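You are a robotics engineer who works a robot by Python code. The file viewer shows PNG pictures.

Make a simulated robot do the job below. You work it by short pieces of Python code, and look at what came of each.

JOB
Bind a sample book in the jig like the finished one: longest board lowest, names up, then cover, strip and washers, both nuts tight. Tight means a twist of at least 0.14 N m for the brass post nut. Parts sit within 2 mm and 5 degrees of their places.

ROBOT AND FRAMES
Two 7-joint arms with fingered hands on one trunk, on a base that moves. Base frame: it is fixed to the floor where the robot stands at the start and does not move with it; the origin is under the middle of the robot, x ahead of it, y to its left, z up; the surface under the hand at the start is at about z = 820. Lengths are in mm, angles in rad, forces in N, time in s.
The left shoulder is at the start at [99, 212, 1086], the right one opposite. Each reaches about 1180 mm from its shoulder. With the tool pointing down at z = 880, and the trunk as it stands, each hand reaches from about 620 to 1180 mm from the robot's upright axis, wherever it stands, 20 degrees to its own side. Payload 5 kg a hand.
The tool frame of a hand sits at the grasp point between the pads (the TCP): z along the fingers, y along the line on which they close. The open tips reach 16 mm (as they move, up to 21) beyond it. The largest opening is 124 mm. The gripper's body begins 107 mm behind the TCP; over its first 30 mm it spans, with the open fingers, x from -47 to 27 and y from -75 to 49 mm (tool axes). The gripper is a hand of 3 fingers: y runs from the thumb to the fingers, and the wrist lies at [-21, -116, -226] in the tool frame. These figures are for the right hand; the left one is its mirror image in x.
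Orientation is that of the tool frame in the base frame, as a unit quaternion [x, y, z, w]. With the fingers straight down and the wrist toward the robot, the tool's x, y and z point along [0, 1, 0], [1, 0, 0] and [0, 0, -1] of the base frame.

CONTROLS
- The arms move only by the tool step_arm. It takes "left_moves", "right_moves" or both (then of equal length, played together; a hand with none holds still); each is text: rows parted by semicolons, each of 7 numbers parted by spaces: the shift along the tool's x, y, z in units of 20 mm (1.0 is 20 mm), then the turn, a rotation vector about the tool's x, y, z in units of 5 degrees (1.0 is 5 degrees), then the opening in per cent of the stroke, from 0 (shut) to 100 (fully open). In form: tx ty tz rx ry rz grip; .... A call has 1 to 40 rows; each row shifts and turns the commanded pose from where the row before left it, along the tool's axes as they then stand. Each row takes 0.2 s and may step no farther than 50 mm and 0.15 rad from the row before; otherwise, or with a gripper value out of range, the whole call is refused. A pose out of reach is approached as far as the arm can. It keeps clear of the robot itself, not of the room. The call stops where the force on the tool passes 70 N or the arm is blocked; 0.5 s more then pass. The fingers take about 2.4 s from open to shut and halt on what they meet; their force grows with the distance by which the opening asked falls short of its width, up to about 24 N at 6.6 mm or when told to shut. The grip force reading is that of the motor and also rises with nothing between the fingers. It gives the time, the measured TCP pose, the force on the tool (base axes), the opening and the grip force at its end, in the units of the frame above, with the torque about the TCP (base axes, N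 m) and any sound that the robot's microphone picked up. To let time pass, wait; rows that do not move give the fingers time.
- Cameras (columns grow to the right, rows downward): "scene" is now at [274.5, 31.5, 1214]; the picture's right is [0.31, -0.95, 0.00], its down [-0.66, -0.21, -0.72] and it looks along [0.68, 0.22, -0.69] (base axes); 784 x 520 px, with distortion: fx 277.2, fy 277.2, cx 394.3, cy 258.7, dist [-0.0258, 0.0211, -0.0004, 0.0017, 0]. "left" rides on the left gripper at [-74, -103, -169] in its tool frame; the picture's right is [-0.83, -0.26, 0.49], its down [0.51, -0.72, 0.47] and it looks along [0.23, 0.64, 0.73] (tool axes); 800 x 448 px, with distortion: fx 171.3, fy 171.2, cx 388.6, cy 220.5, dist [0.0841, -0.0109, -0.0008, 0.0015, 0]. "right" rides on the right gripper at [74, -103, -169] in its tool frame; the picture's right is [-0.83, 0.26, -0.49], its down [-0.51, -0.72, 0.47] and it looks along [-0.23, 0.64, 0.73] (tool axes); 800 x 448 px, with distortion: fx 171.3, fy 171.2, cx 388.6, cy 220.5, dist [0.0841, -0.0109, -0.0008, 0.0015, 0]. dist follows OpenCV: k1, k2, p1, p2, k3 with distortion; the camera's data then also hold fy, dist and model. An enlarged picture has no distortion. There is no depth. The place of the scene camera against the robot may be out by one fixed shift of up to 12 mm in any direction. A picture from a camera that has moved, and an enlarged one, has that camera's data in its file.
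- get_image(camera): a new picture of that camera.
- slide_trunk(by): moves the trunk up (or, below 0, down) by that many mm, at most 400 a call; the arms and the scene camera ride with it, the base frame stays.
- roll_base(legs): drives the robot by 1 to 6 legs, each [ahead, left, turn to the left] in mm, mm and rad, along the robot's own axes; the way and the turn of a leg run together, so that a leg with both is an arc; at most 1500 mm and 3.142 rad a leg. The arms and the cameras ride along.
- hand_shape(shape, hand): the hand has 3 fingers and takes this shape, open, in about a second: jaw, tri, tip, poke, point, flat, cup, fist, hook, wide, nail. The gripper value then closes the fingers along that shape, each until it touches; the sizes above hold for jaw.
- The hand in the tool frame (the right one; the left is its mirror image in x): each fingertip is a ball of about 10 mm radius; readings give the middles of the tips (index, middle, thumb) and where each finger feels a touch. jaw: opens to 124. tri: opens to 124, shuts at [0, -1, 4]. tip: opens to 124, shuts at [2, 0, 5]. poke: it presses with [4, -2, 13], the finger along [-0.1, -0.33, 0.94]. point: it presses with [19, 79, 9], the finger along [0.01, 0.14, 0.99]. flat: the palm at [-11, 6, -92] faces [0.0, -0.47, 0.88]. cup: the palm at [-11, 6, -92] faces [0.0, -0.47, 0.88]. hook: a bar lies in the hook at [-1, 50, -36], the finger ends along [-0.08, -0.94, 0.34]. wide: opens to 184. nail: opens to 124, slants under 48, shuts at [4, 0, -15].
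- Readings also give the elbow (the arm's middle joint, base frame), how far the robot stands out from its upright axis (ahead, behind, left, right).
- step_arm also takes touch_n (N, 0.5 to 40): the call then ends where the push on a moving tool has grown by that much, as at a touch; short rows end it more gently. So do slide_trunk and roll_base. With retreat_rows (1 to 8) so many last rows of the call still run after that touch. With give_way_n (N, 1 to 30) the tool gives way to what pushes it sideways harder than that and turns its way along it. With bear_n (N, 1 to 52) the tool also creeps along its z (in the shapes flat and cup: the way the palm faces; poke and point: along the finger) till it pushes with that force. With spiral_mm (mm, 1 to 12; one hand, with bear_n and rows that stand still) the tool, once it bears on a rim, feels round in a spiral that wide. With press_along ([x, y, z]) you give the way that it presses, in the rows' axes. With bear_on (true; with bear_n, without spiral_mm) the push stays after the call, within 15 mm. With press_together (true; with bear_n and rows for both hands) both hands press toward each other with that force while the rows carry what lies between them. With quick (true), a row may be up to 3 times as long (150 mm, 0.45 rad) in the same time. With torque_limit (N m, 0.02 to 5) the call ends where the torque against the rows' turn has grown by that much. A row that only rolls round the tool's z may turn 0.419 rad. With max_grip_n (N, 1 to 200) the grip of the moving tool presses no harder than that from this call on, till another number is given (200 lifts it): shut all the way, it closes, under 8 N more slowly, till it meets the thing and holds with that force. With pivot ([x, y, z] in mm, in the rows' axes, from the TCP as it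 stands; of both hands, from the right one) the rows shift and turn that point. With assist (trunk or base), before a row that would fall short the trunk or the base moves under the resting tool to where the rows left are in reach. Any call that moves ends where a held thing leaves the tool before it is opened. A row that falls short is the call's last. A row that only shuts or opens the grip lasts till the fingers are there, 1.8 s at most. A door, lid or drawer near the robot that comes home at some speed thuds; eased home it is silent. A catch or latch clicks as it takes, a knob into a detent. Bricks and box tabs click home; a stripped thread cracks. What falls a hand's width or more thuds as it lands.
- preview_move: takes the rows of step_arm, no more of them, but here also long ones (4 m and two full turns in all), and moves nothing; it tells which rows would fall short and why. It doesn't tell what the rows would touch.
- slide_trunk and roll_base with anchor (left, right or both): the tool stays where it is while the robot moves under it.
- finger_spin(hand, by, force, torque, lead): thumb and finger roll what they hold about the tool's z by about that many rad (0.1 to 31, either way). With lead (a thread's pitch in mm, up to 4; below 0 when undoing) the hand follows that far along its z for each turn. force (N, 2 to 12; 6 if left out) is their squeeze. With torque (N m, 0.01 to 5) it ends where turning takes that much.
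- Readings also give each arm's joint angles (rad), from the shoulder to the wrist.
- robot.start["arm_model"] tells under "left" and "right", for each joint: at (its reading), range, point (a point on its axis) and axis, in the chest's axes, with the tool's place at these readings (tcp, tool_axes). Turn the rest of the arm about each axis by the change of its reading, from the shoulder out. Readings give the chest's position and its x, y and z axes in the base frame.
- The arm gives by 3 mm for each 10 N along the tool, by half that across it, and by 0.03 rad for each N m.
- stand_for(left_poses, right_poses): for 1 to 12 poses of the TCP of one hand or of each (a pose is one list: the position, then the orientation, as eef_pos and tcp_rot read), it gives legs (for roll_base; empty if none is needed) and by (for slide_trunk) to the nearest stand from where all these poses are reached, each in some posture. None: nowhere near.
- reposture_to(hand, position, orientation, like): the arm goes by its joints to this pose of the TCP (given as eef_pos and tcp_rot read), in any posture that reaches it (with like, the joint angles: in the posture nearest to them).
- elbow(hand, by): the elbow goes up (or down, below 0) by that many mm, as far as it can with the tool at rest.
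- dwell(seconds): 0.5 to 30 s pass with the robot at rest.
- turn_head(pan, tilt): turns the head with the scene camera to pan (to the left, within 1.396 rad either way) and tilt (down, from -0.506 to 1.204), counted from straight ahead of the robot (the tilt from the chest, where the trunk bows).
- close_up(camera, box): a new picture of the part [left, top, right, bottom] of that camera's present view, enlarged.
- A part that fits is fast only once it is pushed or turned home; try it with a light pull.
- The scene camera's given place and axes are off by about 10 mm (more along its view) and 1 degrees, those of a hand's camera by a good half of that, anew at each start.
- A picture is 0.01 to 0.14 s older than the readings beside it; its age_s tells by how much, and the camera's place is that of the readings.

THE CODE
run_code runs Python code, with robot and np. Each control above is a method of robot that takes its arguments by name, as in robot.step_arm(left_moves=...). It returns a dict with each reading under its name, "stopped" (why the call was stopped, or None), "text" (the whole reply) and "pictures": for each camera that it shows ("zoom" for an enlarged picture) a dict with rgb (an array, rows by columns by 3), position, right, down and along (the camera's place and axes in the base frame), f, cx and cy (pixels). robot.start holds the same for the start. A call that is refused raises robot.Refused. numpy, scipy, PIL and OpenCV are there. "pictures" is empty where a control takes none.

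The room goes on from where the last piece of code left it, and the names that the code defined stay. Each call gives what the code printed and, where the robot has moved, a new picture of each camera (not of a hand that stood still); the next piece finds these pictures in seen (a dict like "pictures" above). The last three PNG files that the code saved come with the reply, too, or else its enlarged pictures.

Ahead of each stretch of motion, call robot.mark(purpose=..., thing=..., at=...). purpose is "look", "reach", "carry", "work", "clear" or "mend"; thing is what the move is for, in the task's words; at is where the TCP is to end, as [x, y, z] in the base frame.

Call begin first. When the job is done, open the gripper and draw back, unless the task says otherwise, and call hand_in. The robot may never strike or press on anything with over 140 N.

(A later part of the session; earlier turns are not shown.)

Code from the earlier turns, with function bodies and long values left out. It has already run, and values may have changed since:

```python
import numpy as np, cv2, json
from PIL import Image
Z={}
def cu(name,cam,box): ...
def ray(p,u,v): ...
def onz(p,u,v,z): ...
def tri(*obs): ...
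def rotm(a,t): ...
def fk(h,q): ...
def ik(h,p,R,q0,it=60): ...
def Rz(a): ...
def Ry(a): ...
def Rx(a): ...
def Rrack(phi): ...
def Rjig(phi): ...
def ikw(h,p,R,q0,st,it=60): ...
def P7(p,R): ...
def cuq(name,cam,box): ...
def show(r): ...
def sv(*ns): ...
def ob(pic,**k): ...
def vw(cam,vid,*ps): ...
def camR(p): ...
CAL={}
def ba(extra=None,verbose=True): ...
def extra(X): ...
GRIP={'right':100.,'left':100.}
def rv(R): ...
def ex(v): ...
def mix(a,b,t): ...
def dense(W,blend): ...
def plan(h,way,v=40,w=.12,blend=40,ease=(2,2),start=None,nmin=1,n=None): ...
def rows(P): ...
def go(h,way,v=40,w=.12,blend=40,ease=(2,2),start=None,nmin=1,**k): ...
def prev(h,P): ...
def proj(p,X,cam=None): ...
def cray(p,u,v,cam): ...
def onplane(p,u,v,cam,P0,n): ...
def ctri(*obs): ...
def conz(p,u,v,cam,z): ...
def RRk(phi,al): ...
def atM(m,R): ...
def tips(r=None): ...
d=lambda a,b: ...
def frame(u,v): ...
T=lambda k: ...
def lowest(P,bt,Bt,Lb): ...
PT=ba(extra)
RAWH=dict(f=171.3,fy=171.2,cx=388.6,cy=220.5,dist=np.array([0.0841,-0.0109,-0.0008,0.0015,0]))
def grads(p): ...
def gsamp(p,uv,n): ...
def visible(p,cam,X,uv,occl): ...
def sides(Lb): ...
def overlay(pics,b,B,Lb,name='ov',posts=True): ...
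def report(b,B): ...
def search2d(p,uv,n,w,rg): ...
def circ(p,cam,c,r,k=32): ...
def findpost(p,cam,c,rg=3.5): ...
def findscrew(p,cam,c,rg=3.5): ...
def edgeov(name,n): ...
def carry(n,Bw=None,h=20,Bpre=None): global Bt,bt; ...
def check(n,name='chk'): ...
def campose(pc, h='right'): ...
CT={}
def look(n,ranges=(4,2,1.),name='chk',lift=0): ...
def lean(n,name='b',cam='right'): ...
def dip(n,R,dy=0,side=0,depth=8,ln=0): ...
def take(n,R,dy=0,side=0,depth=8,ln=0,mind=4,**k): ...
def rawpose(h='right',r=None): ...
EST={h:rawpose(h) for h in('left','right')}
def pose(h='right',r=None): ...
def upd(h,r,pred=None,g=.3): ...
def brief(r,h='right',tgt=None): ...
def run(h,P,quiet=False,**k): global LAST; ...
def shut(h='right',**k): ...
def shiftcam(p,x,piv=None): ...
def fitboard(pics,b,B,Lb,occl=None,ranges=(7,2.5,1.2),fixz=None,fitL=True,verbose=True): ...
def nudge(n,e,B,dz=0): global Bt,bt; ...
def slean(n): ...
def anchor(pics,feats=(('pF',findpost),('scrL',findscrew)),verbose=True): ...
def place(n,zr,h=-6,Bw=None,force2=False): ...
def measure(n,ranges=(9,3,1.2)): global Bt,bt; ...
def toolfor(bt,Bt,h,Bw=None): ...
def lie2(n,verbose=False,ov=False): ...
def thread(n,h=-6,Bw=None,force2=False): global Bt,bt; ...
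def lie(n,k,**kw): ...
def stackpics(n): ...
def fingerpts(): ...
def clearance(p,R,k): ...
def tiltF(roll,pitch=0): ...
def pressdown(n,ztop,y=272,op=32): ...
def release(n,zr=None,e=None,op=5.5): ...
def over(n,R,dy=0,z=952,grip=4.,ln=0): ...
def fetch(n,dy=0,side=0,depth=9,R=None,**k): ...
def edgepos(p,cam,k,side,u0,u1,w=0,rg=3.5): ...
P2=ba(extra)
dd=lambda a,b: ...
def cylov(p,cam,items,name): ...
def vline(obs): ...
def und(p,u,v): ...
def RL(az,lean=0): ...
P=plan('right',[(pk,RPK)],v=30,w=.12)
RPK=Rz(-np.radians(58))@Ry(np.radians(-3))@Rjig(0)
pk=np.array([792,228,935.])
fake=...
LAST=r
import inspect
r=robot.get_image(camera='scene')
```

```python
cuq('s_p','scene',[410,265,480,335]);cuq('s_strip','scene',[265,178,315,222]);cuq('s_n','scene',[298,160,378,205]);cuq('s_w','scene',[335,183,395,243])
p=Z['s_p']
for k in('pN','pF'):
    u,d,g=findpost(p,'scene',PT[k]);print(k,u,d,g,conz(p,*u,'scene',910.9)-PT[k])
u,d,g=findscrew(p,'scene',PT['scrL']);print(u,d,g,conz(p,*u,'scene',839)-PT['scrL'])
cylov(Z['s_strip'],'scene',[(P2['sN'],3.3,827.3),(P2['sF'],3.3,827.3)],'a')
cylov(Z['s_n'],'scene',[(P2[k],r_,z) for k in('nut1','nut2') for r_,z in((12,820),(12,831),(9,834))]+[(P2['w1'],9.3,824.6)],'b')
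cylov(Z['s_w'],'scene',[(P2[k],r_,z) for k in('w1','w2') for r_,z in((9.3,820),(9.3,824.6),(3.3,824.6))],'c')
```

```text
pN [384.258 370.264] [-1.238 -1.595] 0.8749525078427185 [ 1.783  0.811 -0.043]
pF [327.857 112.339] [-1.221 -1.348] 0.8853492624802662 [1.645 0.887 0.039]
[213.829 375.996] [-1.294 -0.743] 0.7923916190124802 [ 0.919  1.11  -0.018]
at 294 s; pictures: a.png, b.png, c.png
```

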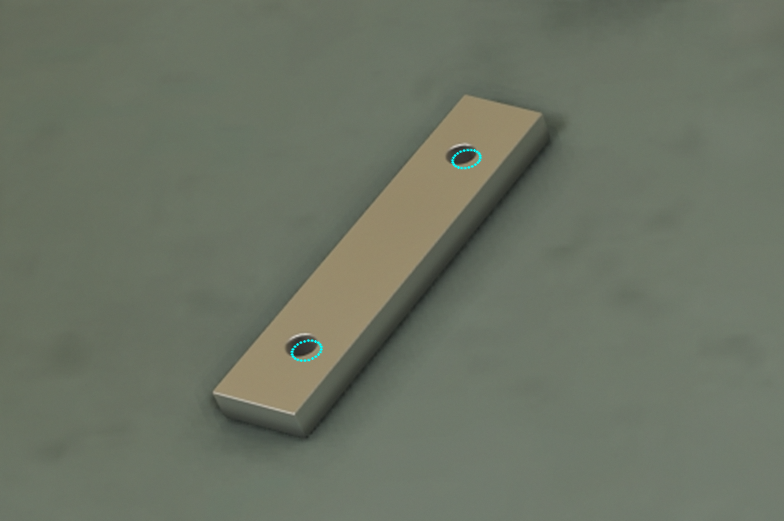

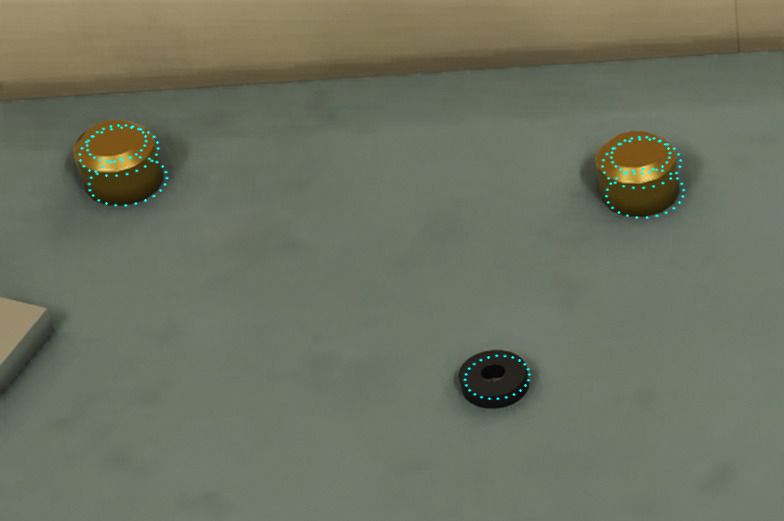

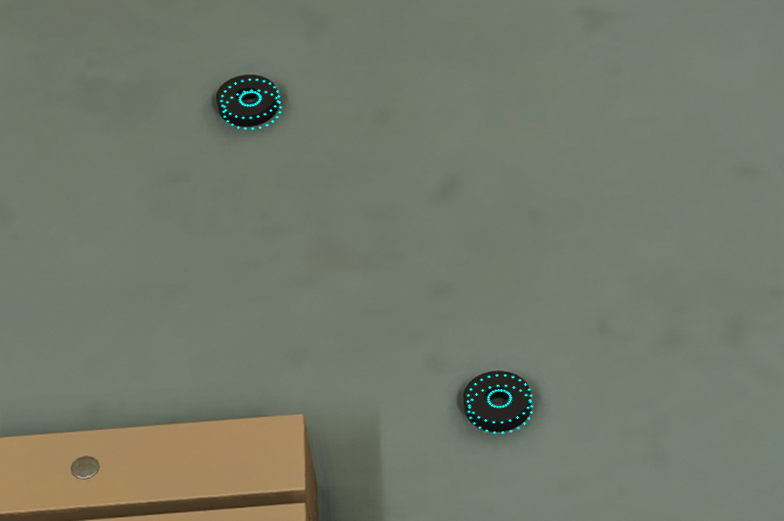

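```python
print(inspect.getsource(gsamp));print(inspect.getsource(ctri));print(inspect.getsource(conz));print(CAL)
r=robot.get_image(camera='right');Z['r_all']=r['pictures']['right']
pr=Z['r_all']
for k in('sN','sF','w1','w2','nut1','nut2','pN','pF'): print(k,proj(pr,P2[k],'right').round(1),proj(Z['s_all'],P2[k],'scene').round(1))
def zat(name,cam,X,half,ref=None):
    ref=ref or robot.get_image(camera=cam)['pictures'][cam]
    u=proj(ref,X,cam)[0];H,W=ref['rgb'].shape[:2];hv=half*H/W
    return cuq(name,cam,[max(0,u[0]-half),max(0,u[1]-hv),min(W,u[0]+half),min(H,u[1]+hv)])
zat('s_w2','scene',P2['w2'],12);zat('r_w2','right',P2['w2'],25);zat('r_n2','right',P2['nut2'],25)
sv('s_w2','r_w2','r_n2')
```

```text
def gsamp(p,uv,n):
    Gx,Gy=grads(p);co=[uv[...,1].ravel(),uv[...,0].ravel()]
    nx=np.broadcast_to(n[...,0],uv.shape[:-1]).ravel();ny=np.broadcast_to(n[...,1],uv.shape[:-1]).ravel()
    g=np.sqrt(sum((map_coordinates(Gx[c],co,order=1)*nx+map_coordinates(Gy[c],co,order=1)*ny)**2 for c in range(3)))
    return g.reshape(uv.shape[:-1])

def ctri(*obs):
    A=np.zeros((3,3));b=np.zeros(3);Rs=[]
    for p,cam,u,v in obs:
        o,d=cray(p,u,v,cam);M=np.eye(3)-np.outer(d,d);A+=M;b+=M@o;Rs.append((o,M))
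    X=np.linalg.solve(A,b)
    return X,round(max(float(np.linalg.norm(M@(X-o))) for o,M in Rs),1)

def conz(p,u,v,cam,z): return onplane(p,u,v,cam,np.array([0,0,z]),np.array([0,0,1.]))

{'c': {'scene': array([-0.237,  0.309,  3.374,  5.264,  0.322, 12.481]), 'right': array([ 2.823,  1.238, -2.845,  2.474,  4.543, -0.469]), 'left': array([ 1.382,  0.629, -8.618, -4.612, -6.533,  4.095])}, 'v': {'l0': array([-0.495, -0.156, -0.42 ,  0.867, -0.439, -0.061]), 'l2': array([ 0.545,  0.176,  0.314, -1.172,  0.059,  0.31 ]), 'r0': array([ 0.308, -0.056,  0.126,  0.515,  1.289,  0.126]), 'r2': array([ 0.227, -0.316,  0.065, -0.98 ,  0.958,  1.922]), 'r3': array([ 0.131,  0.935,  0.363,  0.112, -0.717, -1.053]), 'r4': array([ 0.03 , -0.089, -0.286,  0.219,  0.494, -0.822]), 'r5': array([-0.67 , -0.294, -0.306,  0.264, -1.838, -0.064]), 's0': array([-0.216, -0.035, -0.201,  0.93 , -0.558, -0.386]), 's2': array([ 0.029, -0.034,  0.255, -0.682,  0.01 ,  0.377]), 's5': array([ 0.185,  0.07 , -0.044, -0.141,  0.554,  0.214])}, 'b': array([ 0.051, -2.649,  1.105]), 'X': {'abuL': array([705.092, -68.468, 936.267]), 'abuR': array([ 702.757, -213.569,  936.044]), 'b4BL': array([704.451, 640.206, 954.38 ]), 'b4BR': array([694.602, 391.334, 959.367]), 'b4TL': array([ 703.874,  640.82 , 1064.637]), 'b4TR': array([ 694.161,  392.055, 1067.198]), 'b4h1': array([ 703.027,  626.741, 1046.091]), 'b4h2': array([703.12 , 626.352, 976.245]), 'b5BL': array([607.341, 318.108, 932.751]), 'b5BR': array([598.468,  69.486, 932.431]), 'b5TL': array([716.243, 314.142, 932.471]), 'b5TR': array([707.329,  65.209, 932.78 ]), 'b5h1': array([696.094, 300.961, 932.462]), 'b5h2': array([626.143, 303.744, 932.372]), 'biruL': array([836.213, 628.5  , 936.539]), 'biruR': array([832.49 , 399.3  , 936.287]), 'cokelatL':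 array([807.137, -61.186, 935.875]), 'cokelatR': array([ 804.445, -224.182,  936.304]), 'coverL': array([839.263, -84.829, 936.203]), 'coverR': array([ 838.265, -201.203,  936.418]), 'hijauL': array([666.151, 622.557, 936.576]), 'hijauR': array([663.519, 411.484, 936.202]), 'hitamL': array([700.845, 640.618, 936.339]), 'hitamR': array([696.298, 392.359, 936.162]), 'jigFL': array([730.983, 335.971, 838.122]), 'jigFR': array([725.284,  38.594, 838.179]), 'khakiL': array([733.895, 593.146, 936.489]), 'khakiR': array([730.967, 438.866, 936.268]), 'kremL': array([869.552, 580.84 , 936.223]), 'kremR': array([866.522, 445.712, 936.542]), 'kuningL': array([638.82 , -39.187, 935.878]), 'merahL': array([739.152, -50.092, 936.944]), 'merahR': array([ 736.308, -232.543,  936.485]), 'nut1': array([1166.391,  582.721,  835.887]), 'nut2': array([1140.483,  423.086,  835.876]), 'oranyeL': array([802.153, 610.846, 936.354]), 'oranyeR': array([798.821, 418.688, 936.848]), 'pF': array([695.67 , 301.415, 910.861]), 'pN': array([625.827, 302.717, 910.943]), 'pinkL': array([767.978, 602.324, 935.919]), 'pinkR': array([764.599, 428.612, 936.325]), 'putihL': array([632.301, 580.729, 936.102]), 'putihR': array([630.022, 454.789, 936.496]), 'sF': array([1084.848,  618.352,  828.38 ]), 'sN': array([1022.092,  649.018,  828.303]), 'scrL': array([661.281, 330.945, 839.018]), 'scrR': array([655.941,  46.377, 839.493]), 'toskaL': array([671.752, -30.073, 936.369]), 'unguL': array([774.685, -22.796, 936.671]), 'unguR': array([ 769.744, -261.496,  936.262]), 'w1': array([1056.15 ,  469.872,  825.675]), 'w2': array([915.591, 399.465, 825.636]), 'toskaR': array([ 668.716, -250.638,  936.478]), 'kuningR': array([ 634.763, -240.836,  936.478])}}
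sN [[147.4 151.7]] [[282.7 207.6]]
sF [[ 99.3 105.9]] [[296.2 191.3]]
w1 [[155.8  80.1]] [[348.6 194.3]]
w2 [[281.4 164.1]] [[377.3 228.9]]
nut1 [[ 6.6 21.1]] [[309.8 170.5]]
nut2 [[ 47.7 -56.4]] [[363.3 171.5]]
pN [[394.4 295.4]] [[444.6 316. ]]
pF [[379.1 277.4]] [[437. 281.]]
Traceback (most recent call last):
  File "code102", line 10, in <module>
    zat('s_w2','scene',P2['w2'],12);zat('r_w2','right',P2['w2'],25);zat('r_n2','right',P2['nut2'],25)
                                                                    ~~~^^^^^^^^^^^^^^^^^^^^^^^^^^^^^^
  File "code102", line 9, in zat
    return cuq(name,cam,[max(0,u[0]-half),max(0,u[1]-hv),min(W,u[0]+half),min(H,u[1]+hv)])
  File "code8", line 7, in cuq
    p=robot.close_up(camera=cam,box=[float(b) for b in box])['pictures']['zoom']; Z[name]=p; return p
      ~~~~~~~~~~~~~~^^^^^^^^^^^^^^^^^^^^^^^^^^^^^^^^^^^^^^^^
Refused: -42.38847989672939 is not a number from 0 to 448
at 294 s; pictures: 558_zoom.png, 560_zoom.png
```

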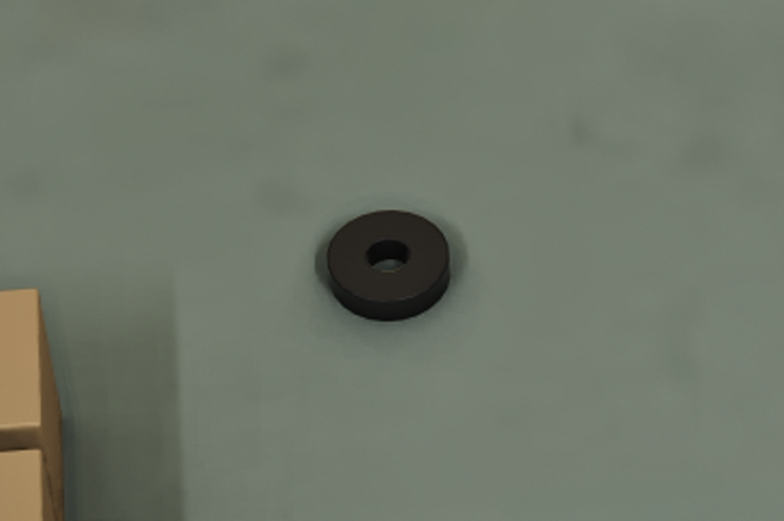

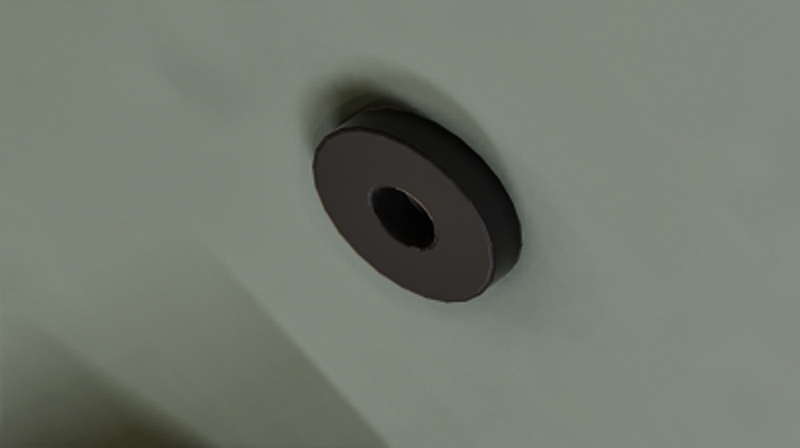

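```python
from scipy.optimize import minimize
def arc(p,cam,c,r,side,k=40,R=np.eye(3)):
    # side: 'all','near','far'
    o=cray(p,0,0,cam)[0];th=np.linspace(0,2*np.pi,k,endpoint=False);e=np.c_[np.cos(th),np.sin(th),0*th]@R.T;t=np.c_[-np.sin(th),np.cos(th),0*th]@R.T
    X=c+r*e;uv=proj(p,X,cam);tg=proj(p,X+.1*t,cam)-uv;n=np.c_[-tg[:,1],tg[:,0]];n/=np.linalg.norm(n,axis=1)[:,None]
    if side!='all':
        d=(o-c)-R[:,2]*((o-c)@R[:,2]);d/=np.linalg.norm(d);a0=np.arctan2(d@R[:,1],d@R[:,0])+(np.pi if side=='far' else 0)
        th=a0+np.linspace(-1.4,1.4,k//2);e=np.c_[np.cos(th),np.sin(th),0*th]@R.T;t=np.c_[-np.sin(th),np.cos(th),0*th]@R.T
        X=c+r*e;uv=proj(p,X,cam);tg=proj(p,X+.1*t,cam)-uv;n=np.c_[-tg[:,1],tg[:,0]];n/=np.linalg.norm(n,axis=1)[:,None]
    return uv,n
def seg(p,cam,A,B,k=20):
    t=np.linspace(.08,.92,k)[:,None];uv=proj(p,A+t*(np.array(B)-A),cam);d=uv[-1]-uv[0];d/=np.linalg.norm(d);return uv,np.tile([-d[1],d[0]],(k,1))
def escore(p,E):
    uv=np.vstack([e[0] for e in E]);n=np.vstack([e[1] for e in E]);g=gsamp(p,uv,n);return np.sqrt(g+1e-4).mean()
def efit(p,model,x0,sig,N=300,seed=0):
    rs=np.random.RandomState(seed);x0=np.array(x0,float);sig=np.array(sig,float);f=lambda x:-escore(p,model(x0+x*sig))
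    C=[np.zeros(len(x0))]+[rs.uniform(-1,1,len(x0)) for _ in range(N)];C.sort(key=f)
    o=min((minimize(f,c,method='Nelder-Mead',options=dict(initial_simplex=np.vstack([c,c+.15*np.eye(len(c))]),xatol=.005,fatol=1e-5,maxfev=600)) for c in C[:4]),key=lambda o:o.fun)
    return x0+o.x*sig,-o.fun
def edraw(p,E,name):
    im=p['rgb'].copy()
    for e in E:
        for u in e[0]: cv2.circle(im,tuple(np.rint(u*8).astype(int).tolist()),7,(0,255,255),-1,cv2.LINE_AA,3)
    if name: Image.fromarray(im).save(name+'.png')
    return im
def wmodel(p,cam,c,ro=9.8,ri=3.4,t=6,R=np.eye(3)): # c = top centre
    return [arc(p,cam,c,ro,'all',R=R),arc(p,cam,c,ri,'all',20,R=R),arc(p,cam,c-t*R[:,2],ro,'near',R=R)]
Q={};ims=[]
zat('s_w1','scene',P2['w1'],12)
for nm,cam,k in(('s_w2','scene','w2'),('r_w2','right','w2'),('s_w1','scene','w1')):
    p=Z[nm];m=lambda x:wmodel(p,cam,np.array([x[0],x[1],819.8+x[4]]),x[2],x[3],x[4])
    x,s=efit(p,m,[P2[k][0]+1,P2[k][1]+.5,9.7,3.4,5.5],[2.5,2.5,.5,.3,.8]);print(nm,x.round(2),s);Q[nm]=x;edraw(p,m(x),'f_'+nm)
```

```text
s_w2 [917.09 400.31   9.96   3.46   4.67] 0.2749480330026236
r_w2 [915.98 397.67   9.84   3.4    5.01] 0.3157267263830941
s_w1 [1058.19  471.26    9.88    3.29    4.96] 0.2877282049390099
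at 294 s; pictures: f_s_w2.png, f_r_w2.png, f_s_w1.png
```

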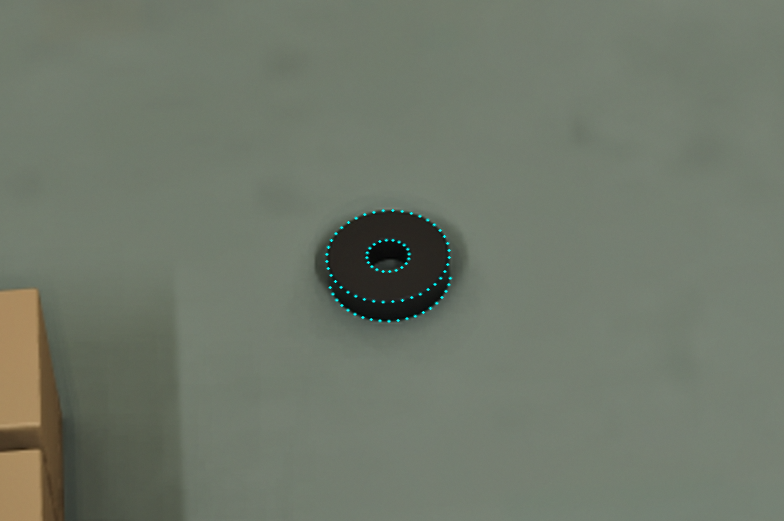

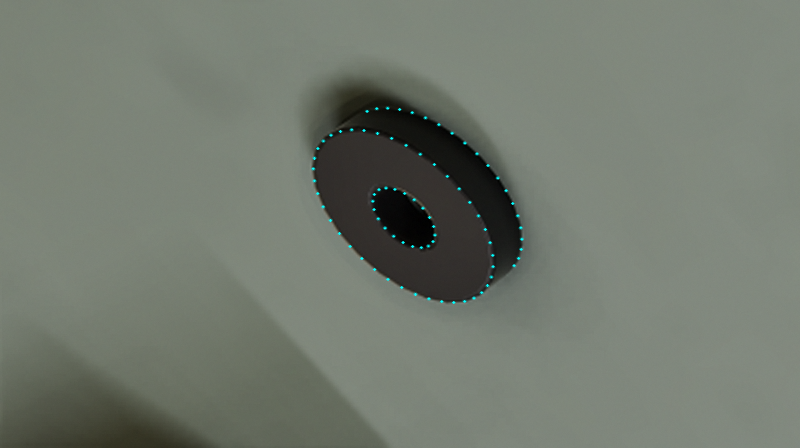

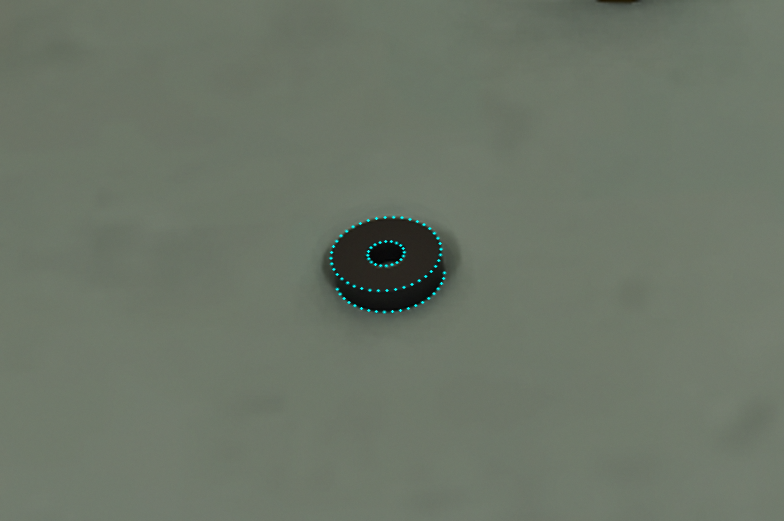

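```python
def smodel(p,cam,c,R,L=110,W=22,t=7,rh=3.6,mask=None): # c = top centre, R x-axis along strip
    o=cray(p,0,0,cam)[0];T=lambda a,b,z=0:c+R@np.array([a,b,z]);E=[]
    for s in(-1,1):
        E+=[seg(p,cam,T(-L/2,s*W/2),T(L/2,s*W/2),30),seg(p,cam,T(s*L/2,-W/2),T(s*L/2,W/2),12),arc(p,cam,T(s*35,0),rh,'all',20,R=R)]
        if (o-c)@R[:,1]*s>W/2: E.append(seg(p,cam,T(-L/2,s*W/2,-t),T(L/2,s*W/2,-t),16))
        if (o-c)@R[:,0]*s>L/2: E.append(seg(p,cam,T(s*L/2,-W/2,-t),T(s*L/2,W/2,-t),8))
    return E
p=Z['s_strip'];m=lambda x:smodel(p,'scene',np.array([x[0],x[1],819.8+x[5]]),Rz(x[2]),x[3],x[4],x[5],x[6])
x,s=efit(p,m,[1055.6,635.2,np.radians(-25.9),110,22,7.5,3.7],[1.5,1.5,.01,1,.6,.8,.3],600);print(x.round(3),s);Q['strip']=x;edraw(p,m(x),'a')
zat('s_n1','scene',P2['nut1']-[0,0,7],12);zat('s_n2','scene',P2['nut2']-[0,0,7],12);sv('s_n1','s_n2')
```

```text
[1053.966  634.957   -0.452  109.577   21.848    8.562    3.402] 0.27415655250660775
at 294 s; pictures: a.png, s_n1.png, s_n2.png
```

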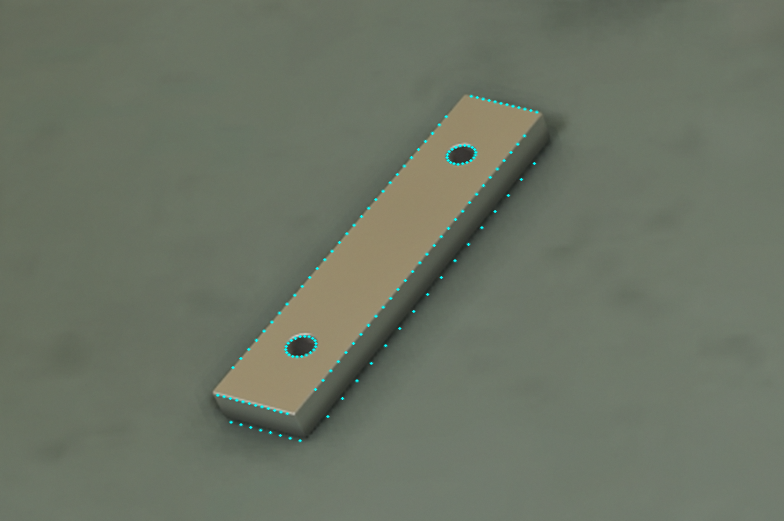

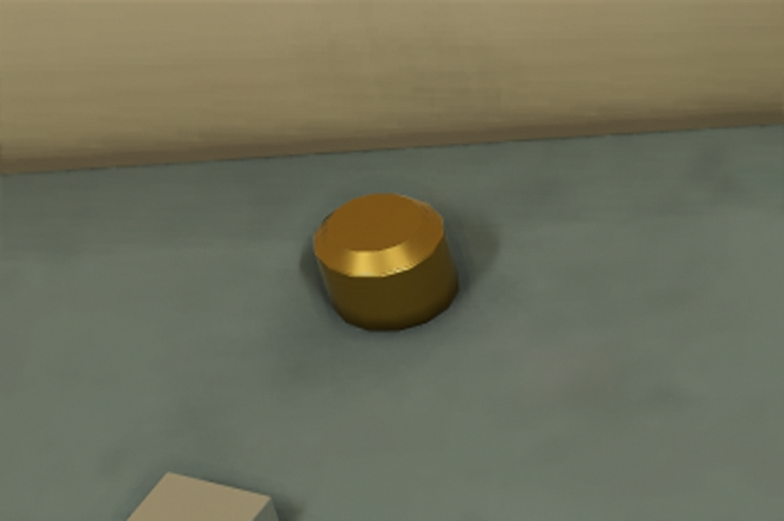

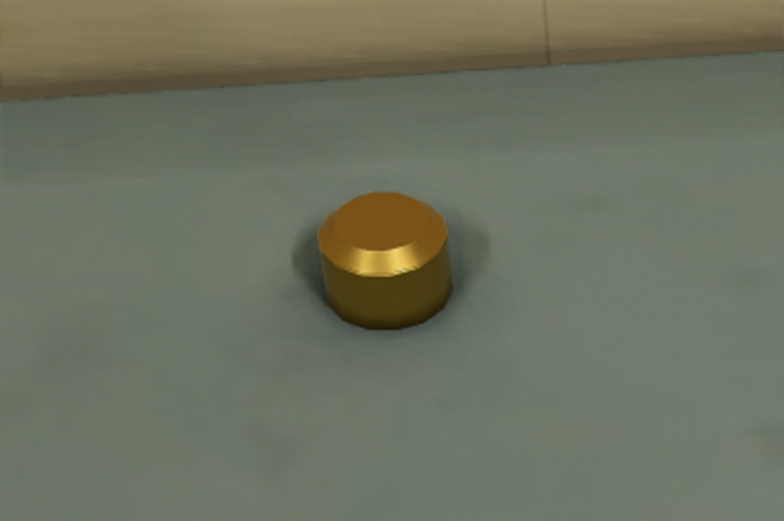

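```python
def nmodel(p,cam,c,ro=12,h=15,ch=3,R=np.eye(3),rt=None): # c = bottom centre
    o=cray(p,0,0,cam)[0];z=R[:,2];s=np.cross(c-o,z);s/=np.linalg.norm(s);rt=rt or ro-ch
    return [arc(p,cam,c,ro,'near',R=R),arc(p,cam,c+(h-ch)*z,ro,'near',R=R),arc(p,cam,c+h*z,rt,'all',30,R=R)]+[seg(p,cam,c+k*ro*s,c+k*ro*s+(h-ch)*z,8) for k in(-1,1)]
for nm,k in(('s_n1','nut1'),('s_n2','nut2')):
    p=Z[nm];m=lambda x:nmodel(p,'scene',np.array([x[0],x[1],819.8]),x[2],x[3],x[4],rt=x[5])
    x,s=efit(p,m,[P2[k][0]+.5,P2[k][1]+1,12.2,15.5,3,9.3],[2,2,.6,1.5,.8,.6],600);print(nm,x.round(2),s);Q[k]=x;edraw(p,m(x),'f_'+nm)
p=Z['s_strip'];m=lambda x:smodel(p,'scene',np.array([x[0],x[1],827.8]),Rz(x[2]),110,22,8,3.5)
x,s=efit(p,m,[1054.8,635.2,np.radians(-25.9)],[1.5,1.5,.01],200);print(x.round(3),s);Q['strip']=x;edraw(p,m(x),'a')
EST['left']=rawpose('left');print(EST['left'],GRIP)
SC=np.array([x[0],x[1],0]);RSP=RL(np.degrees(x[2])-90)
P=plan('left',[(SC+[-40,80,960],RSP,26),(SC+[0,0,870],RSP,26)],v=45,w=.14,blend=80);print(len(P));prev('left',P)
```

```text
s_n1 [1167.62  585.11   11.96   16.02    3.56    8.93] 0.233001937316656
s_n2 [1142.21  424.82   12.08   15.93    3.51    8.95] 0.2385055380171218
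[1054.633  635.144   -0.452] 0.2676395876889698
(array([ 755.7, 1043.9, 1202.3]), array([[ 0.008,  1.   ,  0.003],
       [ 1.   , -0.008, -0.003],
       [-0.003,  0.003, -1.   ]])) {'right': np.float64(5.5), 'left': 100.0}
20
every row is in reach
left fingertips at the last pose, as now bent (base frame): [[1017.0, 575.0, 865.0], [1040.0, 564.0, 864.0], [1087.0, 700.0, 867.0]]
at 294 s; pictures: scene, f_s_n1.png, f_s_n2.png, a.png
```

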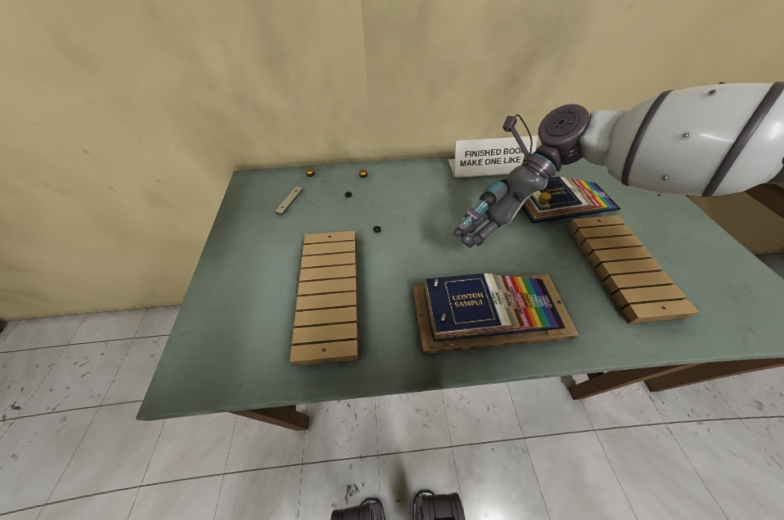

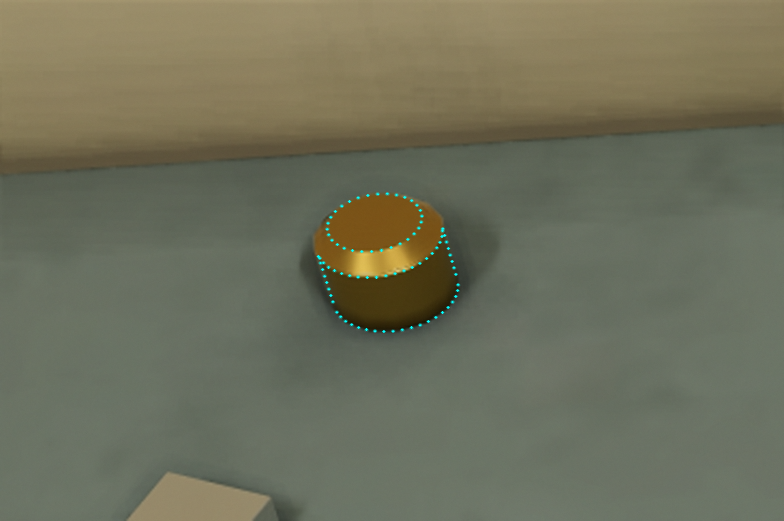

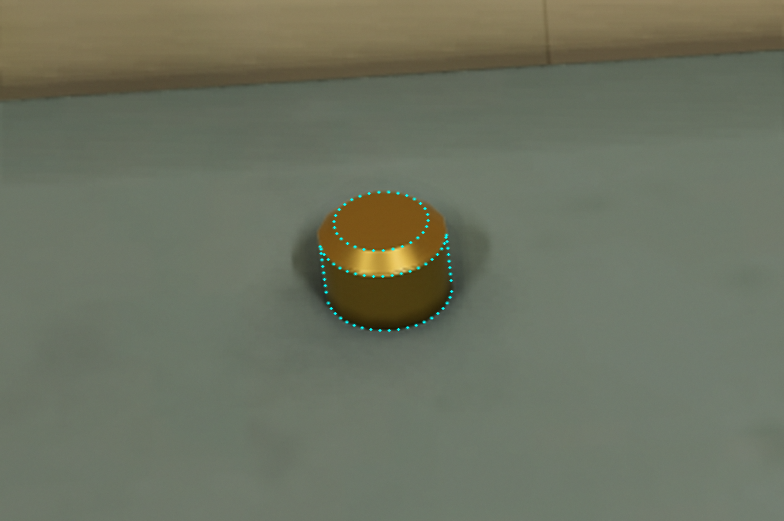

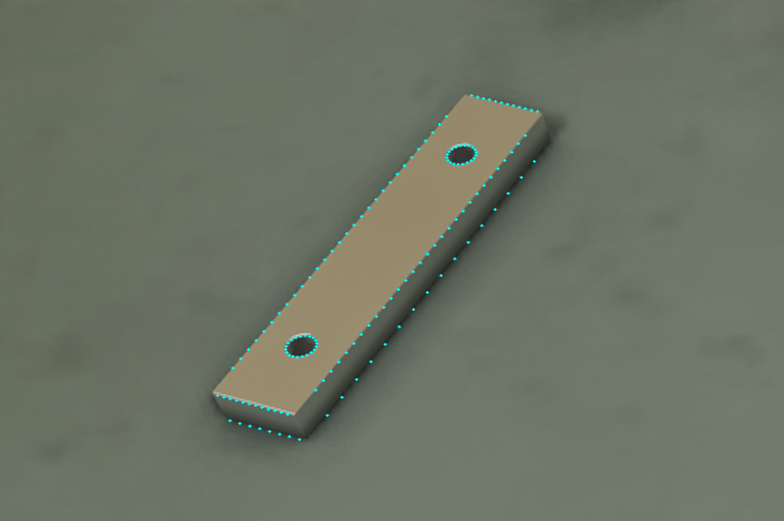

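```python
def ltips(r=None):
    r=r or LAST;p,R=pose('left');T=np.array(r['left_fingertips']);print('tips tool',T.tolist(),'base',(T@R.T+p).round(1).tolist());return T
def sync(r,h='left'):
    global LAST
    LAST=r;EST[h]=rawpose(h)
tgt=SC+[0,0,850]+RSP@np.array([4,0,0])
robot.mark(purpose='reach',thing='strip',at=tgt.round().tolist())
r=robot.hand_shape(shape='nail',hand='left');sync(r);brief(r,'left');ltips();GRIP['left']=100
P=plan('left',[(SC+[-30,60,950],RSP,26),(tgt,RSP,26)],v=45,w=.14,blend=80)
r=run('left',P);ltips()
zat('l_a','left',SC+[0,0,835],90);zat('s_a','scene',SC+[0,0,840],32);sv('l_a','s_a')
```

```text
t=295.1 p=[ 755.9 1043.6 1202.4] F=[1.6, -0.7, -0.4] T=[0.02, -0.02, -0.04] open=116.3 gf=0.0 elbow=[ 330. 1088. 1113.]
tips tool [[-1.3, 71.2, 3.1], [12.6, -4.3, -55.3], [0.1, -71.6, 2.2]] base [[827.1, 1041.7, 1199.5], [751.6, 1056.4, 1257.7], [684.3, 1044.3, 1200.0]]
t=299.9 p=[1058.7  633.2  848.3] F=[-0.6, 0.4, 0.2] T=[0.01, -0.01, -0.01] open=32.5 gf=0.1 elbow=[ 693.  814. 1058.] err=[ 0.5 -0.2 -1.7] [0.001 0.004 0.002]
tips tool [[-4.0, 26.2, -14.1], [12.8, -3.9, -57.1], [-3.1, -27.7, -16.4]] base [[1043.4, 611.5, 863.6], [1071.7, 631.3, 906.6], [1067.7, 659.6, 865.9]]
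at 300 s; pictures: scene, left, l_a.png, s_a.png
```

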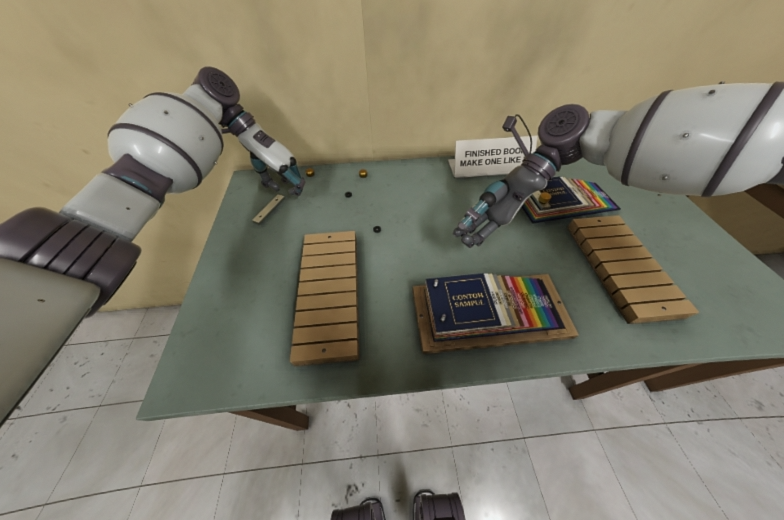

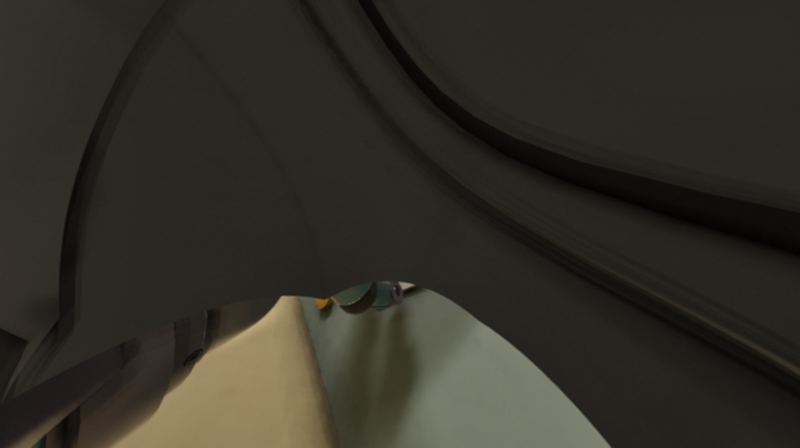

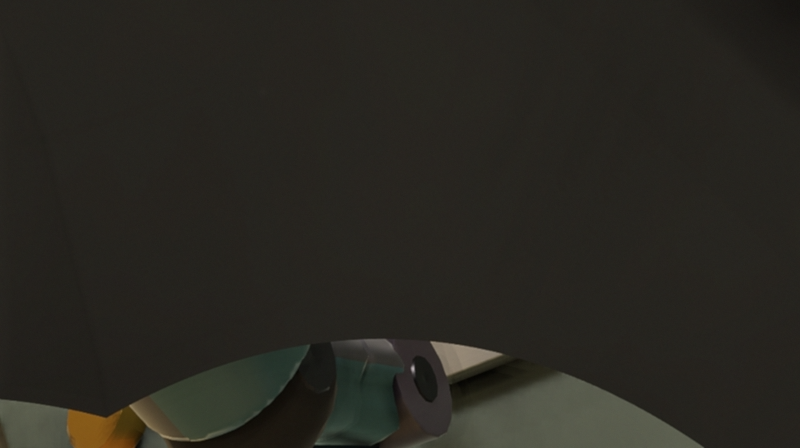

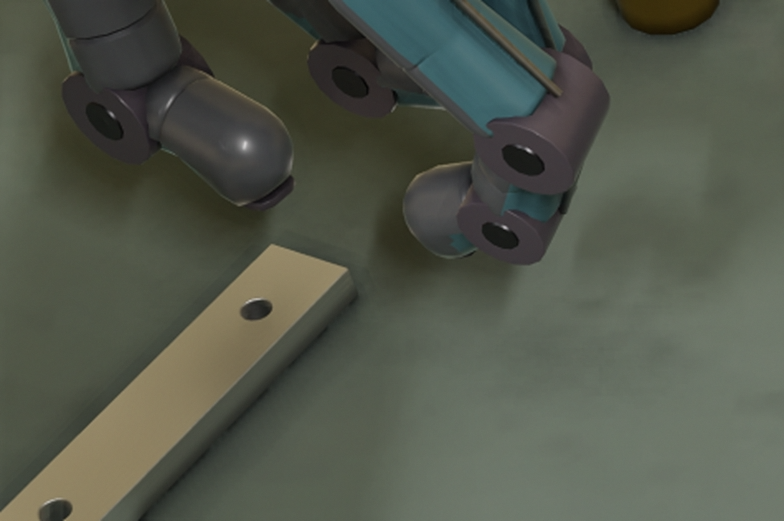

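```python
print(LAST['text'])
r=robot.get_image(camera='scene');Z['s_all2']=r['pictures']['scene'];print(Z['s_all2']['position'],Z['s_all2']['along'])
p=Z['s_a'];hF=conz(p,256,309,'scene',827.8);hN=conz(p,55,510,'scene',827.8);print(hF,hN,np.linalg.norm(hF-hN))
c=(hF+hN)/2;yaw=np.arctan2(*(hF-hN)[1::-1]);print(c,yaw)
p=zat('s_strip2','scene',c,28)
m=lambda x:smodel(p,'scene',np.array([x[0],x[1],827.8]),Rz(x[2]),110,22,8,3.5)
x,s=efit(p,m,[c[0],c[1],yaw],[1.5,1.5,.02],200);print(x.round(3),s);Q['strip2']=x;edraw(p,m(x),'a')
zat('r_strip2','right',c,60);cuq('s_parts2','scene',[240,140,410,250]);sv('r_strip2','s_parts2')
```

```text
time: 299.9
left_eef_pos: [1058.7, 633.2, 848.3]
left_tcp_rot: [0.975, -0.223, -0.002, 0.0]
left_force: [-0.6, 0.4, 0.2]
left_ft_torque: [0.01, -0.01, -0.01]
left_opening: 32.5
left_grasp_force: 0.1
left_shape: nail
left_fingertips: [[-4.0, 26.2, -14.1], [12.8, -3.9, -57.1], [-3.1, -27.7, -16.4]]
left_joint angles: [1.588, 0.452, -0.846, 0.883, 1.578, -1.761, -1.672]
left_elbow: [693.0, 813.7, 1057.8]
right_eef_pos: [793.7, 225.8, 934.1]
right_tcp_rot: [0.697, 0.2, -0.189, -0.662]
right_force: [-0.1, 1.1, -1.0]
right_ft_torque: [0.01, 0.02, 0.01]
right_opening: 8.6
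right_grasp_force: 0.1
right_shape: jaw
right_fingertips: [[9.3, 12.4, 4.0], [-14.5, 12.6, 5.0], [0.2, -14.1, 2.8]]
right_joint angles: [1.965, 1.072, -1.815, 1.717, 2.393, -1.297, 1.388]
right_elbow: [538.6, -199.8, 1200.8]
left joints allow a turn about the tool's z of: [1.396, -3.142]
trunk travel left (down, up): [-427.0, 136.0]
robot x, y, heading: [211.5, 418.1, -0.008]
stands out: [970.0, 261.0, 487.0, 701.0]
chest position: [267.4, 416.9, 1242.9]
chest axes: [[0.8854, -0.0061, -0.4648], [0.007, 1.0, 0.0001], [0.4648, -0.0033, 0.8854]]
head pan, tilt: [-0.098, 0.949]
[ 437.3  407.5 1353.9] [ 0.579 -0.061 -0.813]
[1056.485  670.169  827.8  ] [996.21 705.27 827.8 ] 69.750808862643
[1026.347  687.72   827.8  ] -0.527338490907246
[1025.664  687.569   -0.525] 0.2795643176870744
at 300 s; pictures: a.png, r_strip2.png, s_parts2.png
```

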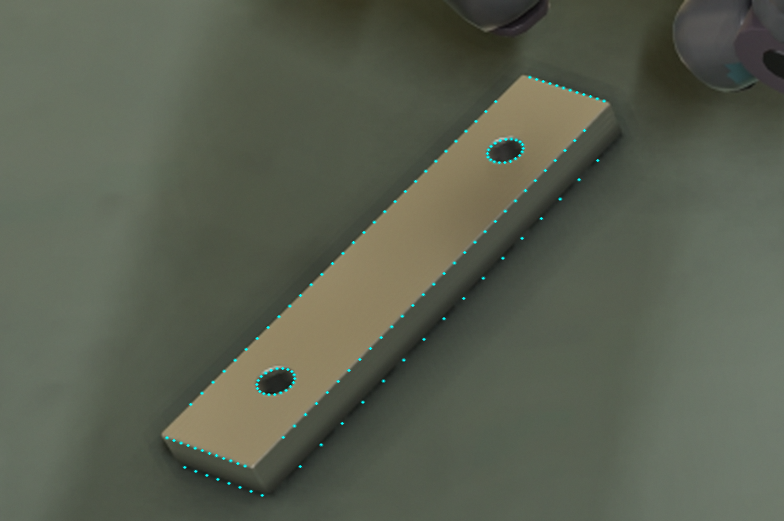

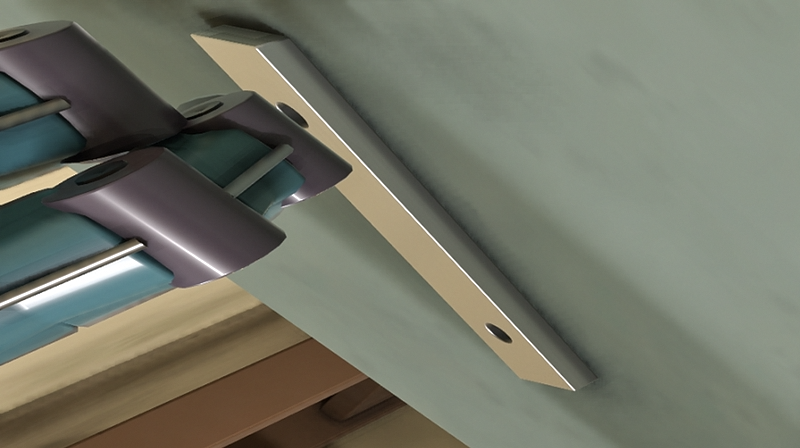

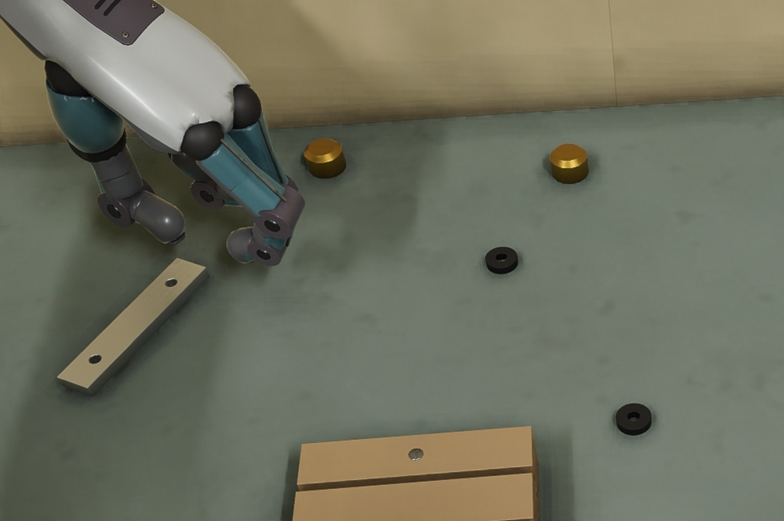

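```python
def ballov(p,cam,Xs,r=10):
    E=[]
    for X in Xs:
        o=cray(p,0,0,cam)[0];d=(X-o)/np.linalg.norm(X-o);a=np.cross(d,[0,0,1]);a/=np.linalg.norm(a);E.append(arc(p,cam,X,r,'all',R=np.c_[a,np.cross(d,a),d]))
    return E
p0,R0=pose('left');T=np.array(LAST['left_fingertips'])[[0,2]]@R0.T+p0
edraw(Z['s_a'],ballov(Z['s_a'],'scene',T),'a')
C0=np.array(LAST['chest position']);CR0=np.array(LAST['chest axes']).T
q0=np.array(LAST['left_joint angles'])
q,err,mg,Ps=ikw('left',p0,R0,q0,[0,0,0,0]);print(q.round(2),err,mg,Ps.round())
print(robot.start['arm_model']['left'])
def fore(Ps,p,R): return ((Ps-p)@R).round()
print(fore(Ps,p0,R0))
for nm,X,az in(('strip',[1029,685,820],-120),('mid',[850,480,960],-100),('place',[665,303,900],-91),('pF',[700,302,900],-91),('pF',[700,302,900],-75),('pN',[630,303,900],-91),('pN',[630,303,900],-75)):
    q,err,mg,Ps=ikw('left',X,RL(az),q,[0,0,0,0]);print(nm,az,q.round(2),np.round(err,2),np.round(mg,2),fore(Ps,np.array(X),RL(az))[3:].tolist())
```

```text
[ 1.72  0.52 -1.21  0.89  1.87 -1.62 -1.7 ] 6.623298179386624e-13 [1.248 0.925 1.36  0.85  0.995 0.388 1.306] [[ 286.  545. 1234.]
 [ 287.  628. 1234.]
 [ 404.  699. 1193.]
 [ 699.  836. 1104.]
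 [ 844.  823. 1086.]
 [1128.  728. 1075.]
 [1114.  698. 1031.]]
{'at': [0.54873, 1.26187, 0.83305, 1.94185, 1.3844, -1.727, 0.13788], 'range': [[-1.15192, 2.96706], [-0.40143, 2.56563], [-2.56563, 2.56563], [0.03491, 2.51327], [-2.86234, 2.86234], [-2.00713, 2.00713], [-3.00197, 3.00197]], 'point': [[20.0, 127.9, 0.0], [20.0, 211.7, 0.0], [42.7, 348.5, -37.2], [103.3, 675.6, -89.9], [130.3, 691.2, 52.5], [170.7, 650.4, 347.3], [223.3, 650.4, 331.4]], 'axis': [[0.0, -1.0, 0.0], [0.8532, 0.0, 0.5216], [-0.1586, -0.9527, 0.2594], [0.9656, -0.2045, -0.1607], [-0.1346, 0.1358, -0.9816], [-0.0398, -0.9905, -0.1316], [-0.9571, -0.0001, 0.2897]], 'slides': [False, False, False, False, False, False, False], 'tcp': [397.2, 629.1, 233.5], 'tool_axes': [[0.0, 1.0, 0.0001], [0.8074, 0.0, 0.59], [0.59, 0.0001, -0.8074]], 'A': array([[ 0.   , -1.   ,  0.   ],
       [ 0.853,  0.   ,  0.522],
       [-0.159, -0.953,  0.259],
       [ 0.966, -0.204, -0.161],
       [-0.135,  0.136, -0.982],
       [-0.04 , -0.991, -0.132],
       [-0.957, -0.   ,  0.29 ]]), 'P': array([[ 20. , 127.9,   0. ],
       [ 20. , 211.7,   0. ],
       [ 42.7, 348.5, -37.2],
       [103.3, 675.6, -89.9],
       [130.3, 691.2,  52.5],
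       [170.7, 650.4, 347.3],
       [223.3, 650.4, 331.4]]), 'lim': array([[-1.152,  2.967],
       [-0.401,  2.566],
       [-2.566,  2.566],
       [ 0.035,  2.513],
       [-2.862,  2.862],
       [-2.007,  2.007],
       [-3.002,  3.002]]), 'R0': array([[-0.   ,  0.807,  0.59 ],
       [ 1.   , -0.   ,  0.   ],
       [ 0.   ,  0.59 , -0.807]])}
[[-657.  417. -383.]
 [-693.  341. -383.]
 [-618.  226. -342.]
 [-412.  -26. -254.]
 [-276.  -77. -237.]
 [  21. -116. -226.]
 [  21.  -83. -182.]]
strip -120 [ 1.69  0.61 -1.24  0.94  1.89 -1.63 -1.8 ] 0.0 [1.28 1.01 1.32 0.91 0.97 0.38 1.2 ] [[-399.0, 14.0, -276.0], [-271.0, -50.0, -253.0], [21.0, -116.0, -226.0], [21.0, -83.0, -182.0]]
mid -100 [ 1.67  0.78 -1.17  1.86  1.78 -1.28 -0.76] 0.0 [1.3  1.18 1.4  0.65 1.09 0.73 2.24] [[-297.0, -415.0, -149.0], [-177.0, -334.0, -168.0], [21.0, -116.0, -226.0], [21.0, -83.0, -182.0]]
place -91 [ 1.59  0.57 -1.36  2.24  1.22 -1.12  0.01] 0.0 [1.38 0.97 1.21 0.27 1.64 0.88 2.99] [[-7.0, -551.0, -150.0], [25.0, -410.0, -166.0], [21.0, -116.0, -226.0], [21.0, -83.0, -182.0]]
pF -91 [ 1.59  0.56 -1.33  2.16  1.27 -1.12 -0.07] 0.0 [1.38 0.96 1.23 0.35 1.59 0.89 2.94] [[-39.0, -549.0, -152.0], [4.0, -410.0, -168.0], [21.0, -116.0, -226.0], [21.0, -83.0, -182.0]]
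pF -75 [ 1.59  0.57 -1.36  2.24  1.04 -1.15  0.31] 0.0 [1.38 0.97 1.21 0.28 1.82 0.86 2.69] [[112.0, -543.0, -151.0], [105.0, -398.0, -167.0], [21.0, -116.0, -226.0], [21.0, -83.0, -182.0]]
pN -91 [ 1.58  0.57 -1.38  2.32  1.16 -1.13  0.1 ] 0.0 [1.39 0.97 1.18 0.2  1.7  0.87 2.9 ] [[27.0, -552.0, -147.0], [48.0, -408.0, -164.0], [21.0, -116.0, -226.0], [21.0, -83.0, -182.0]]
pN -75 [ 1.58  0.57 -1.42  2.38  0.93 -1.2   0.47] 0.0 [1.39 0.97 1.15 0.13 1.93 0.81 2.53] [[178.0, -523.0, -146.0], [148.0, -381.0, -163.0], [21.0, -116.0, -226.0], [21.0, -83.0, -182.0]]
at 300 s; pictures: a.png
```

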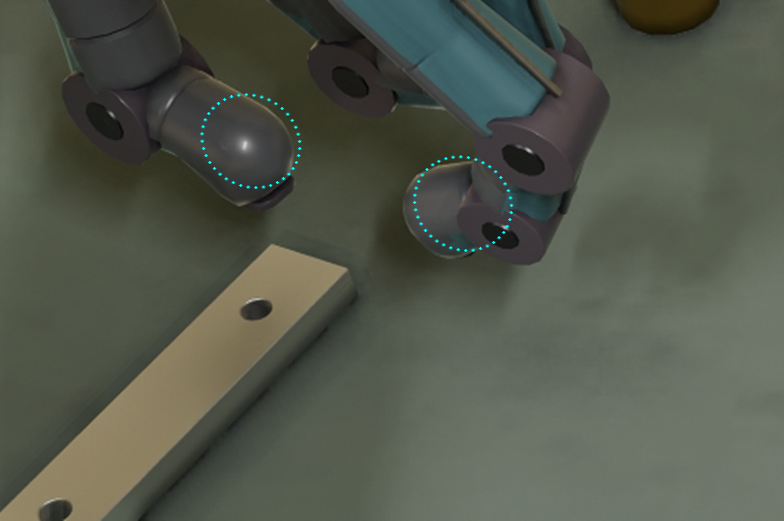

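```python
x=Q['strip2'];SC=np.array([x[0],x[1],0]);RSP=RL(np.degrees(x[2])-90)
OFFL=np.array([-.4,1.8,0])
base=SC-RSP@np.array([-3.6,-.75,0])-OFFL
robot.mark(purpose='reach',thing='strip',at=(base+[0,0,817]).round().tolist())
r=go('left',[(base+[0,0,840],RSP,26),(base+[0,0,824],RSP,26)],v=20,w=.1,blend=12);ltips()
p=zat('s_a','scene',SC+[0,0,830],28);p2=zat('r_a','right',SC+[0,0,830],60)
p0,R0=pose('left');T=np.array(LAST['left_fingertips'])[[0,2]]@R0.T+p0+OFFL
edraw(p,ballov(p,'scene',T)+smodel(p,'scene',SC+[0,0,827.8],Rz(x[2]),110,22,8,3.5),'a');sv('r_a')
```

```text
t=301.6 p=[1029.7  683.4  822.2] F=[-0.1, 1.2, 0.1] T=[0.01, 0.01, 0.03] open=32.5 gf=0.1 elbow=[ 669.  847. 1044.] err=[ 0.9  0.1 -1.8] [0.001 0.004 0.003]
tips tool [[-3.3, 25.7, -14.9], [12.8, -3.9, -57.1], [-3.1, -27.7, -16.4]] base [[1013.4, 662.7, 838.4], [1042.2, 680.3, 880.5], [1040.3, 708.9, 839.9]]
at 302 s; pictures: scene, left, a.png, r_a.png
```

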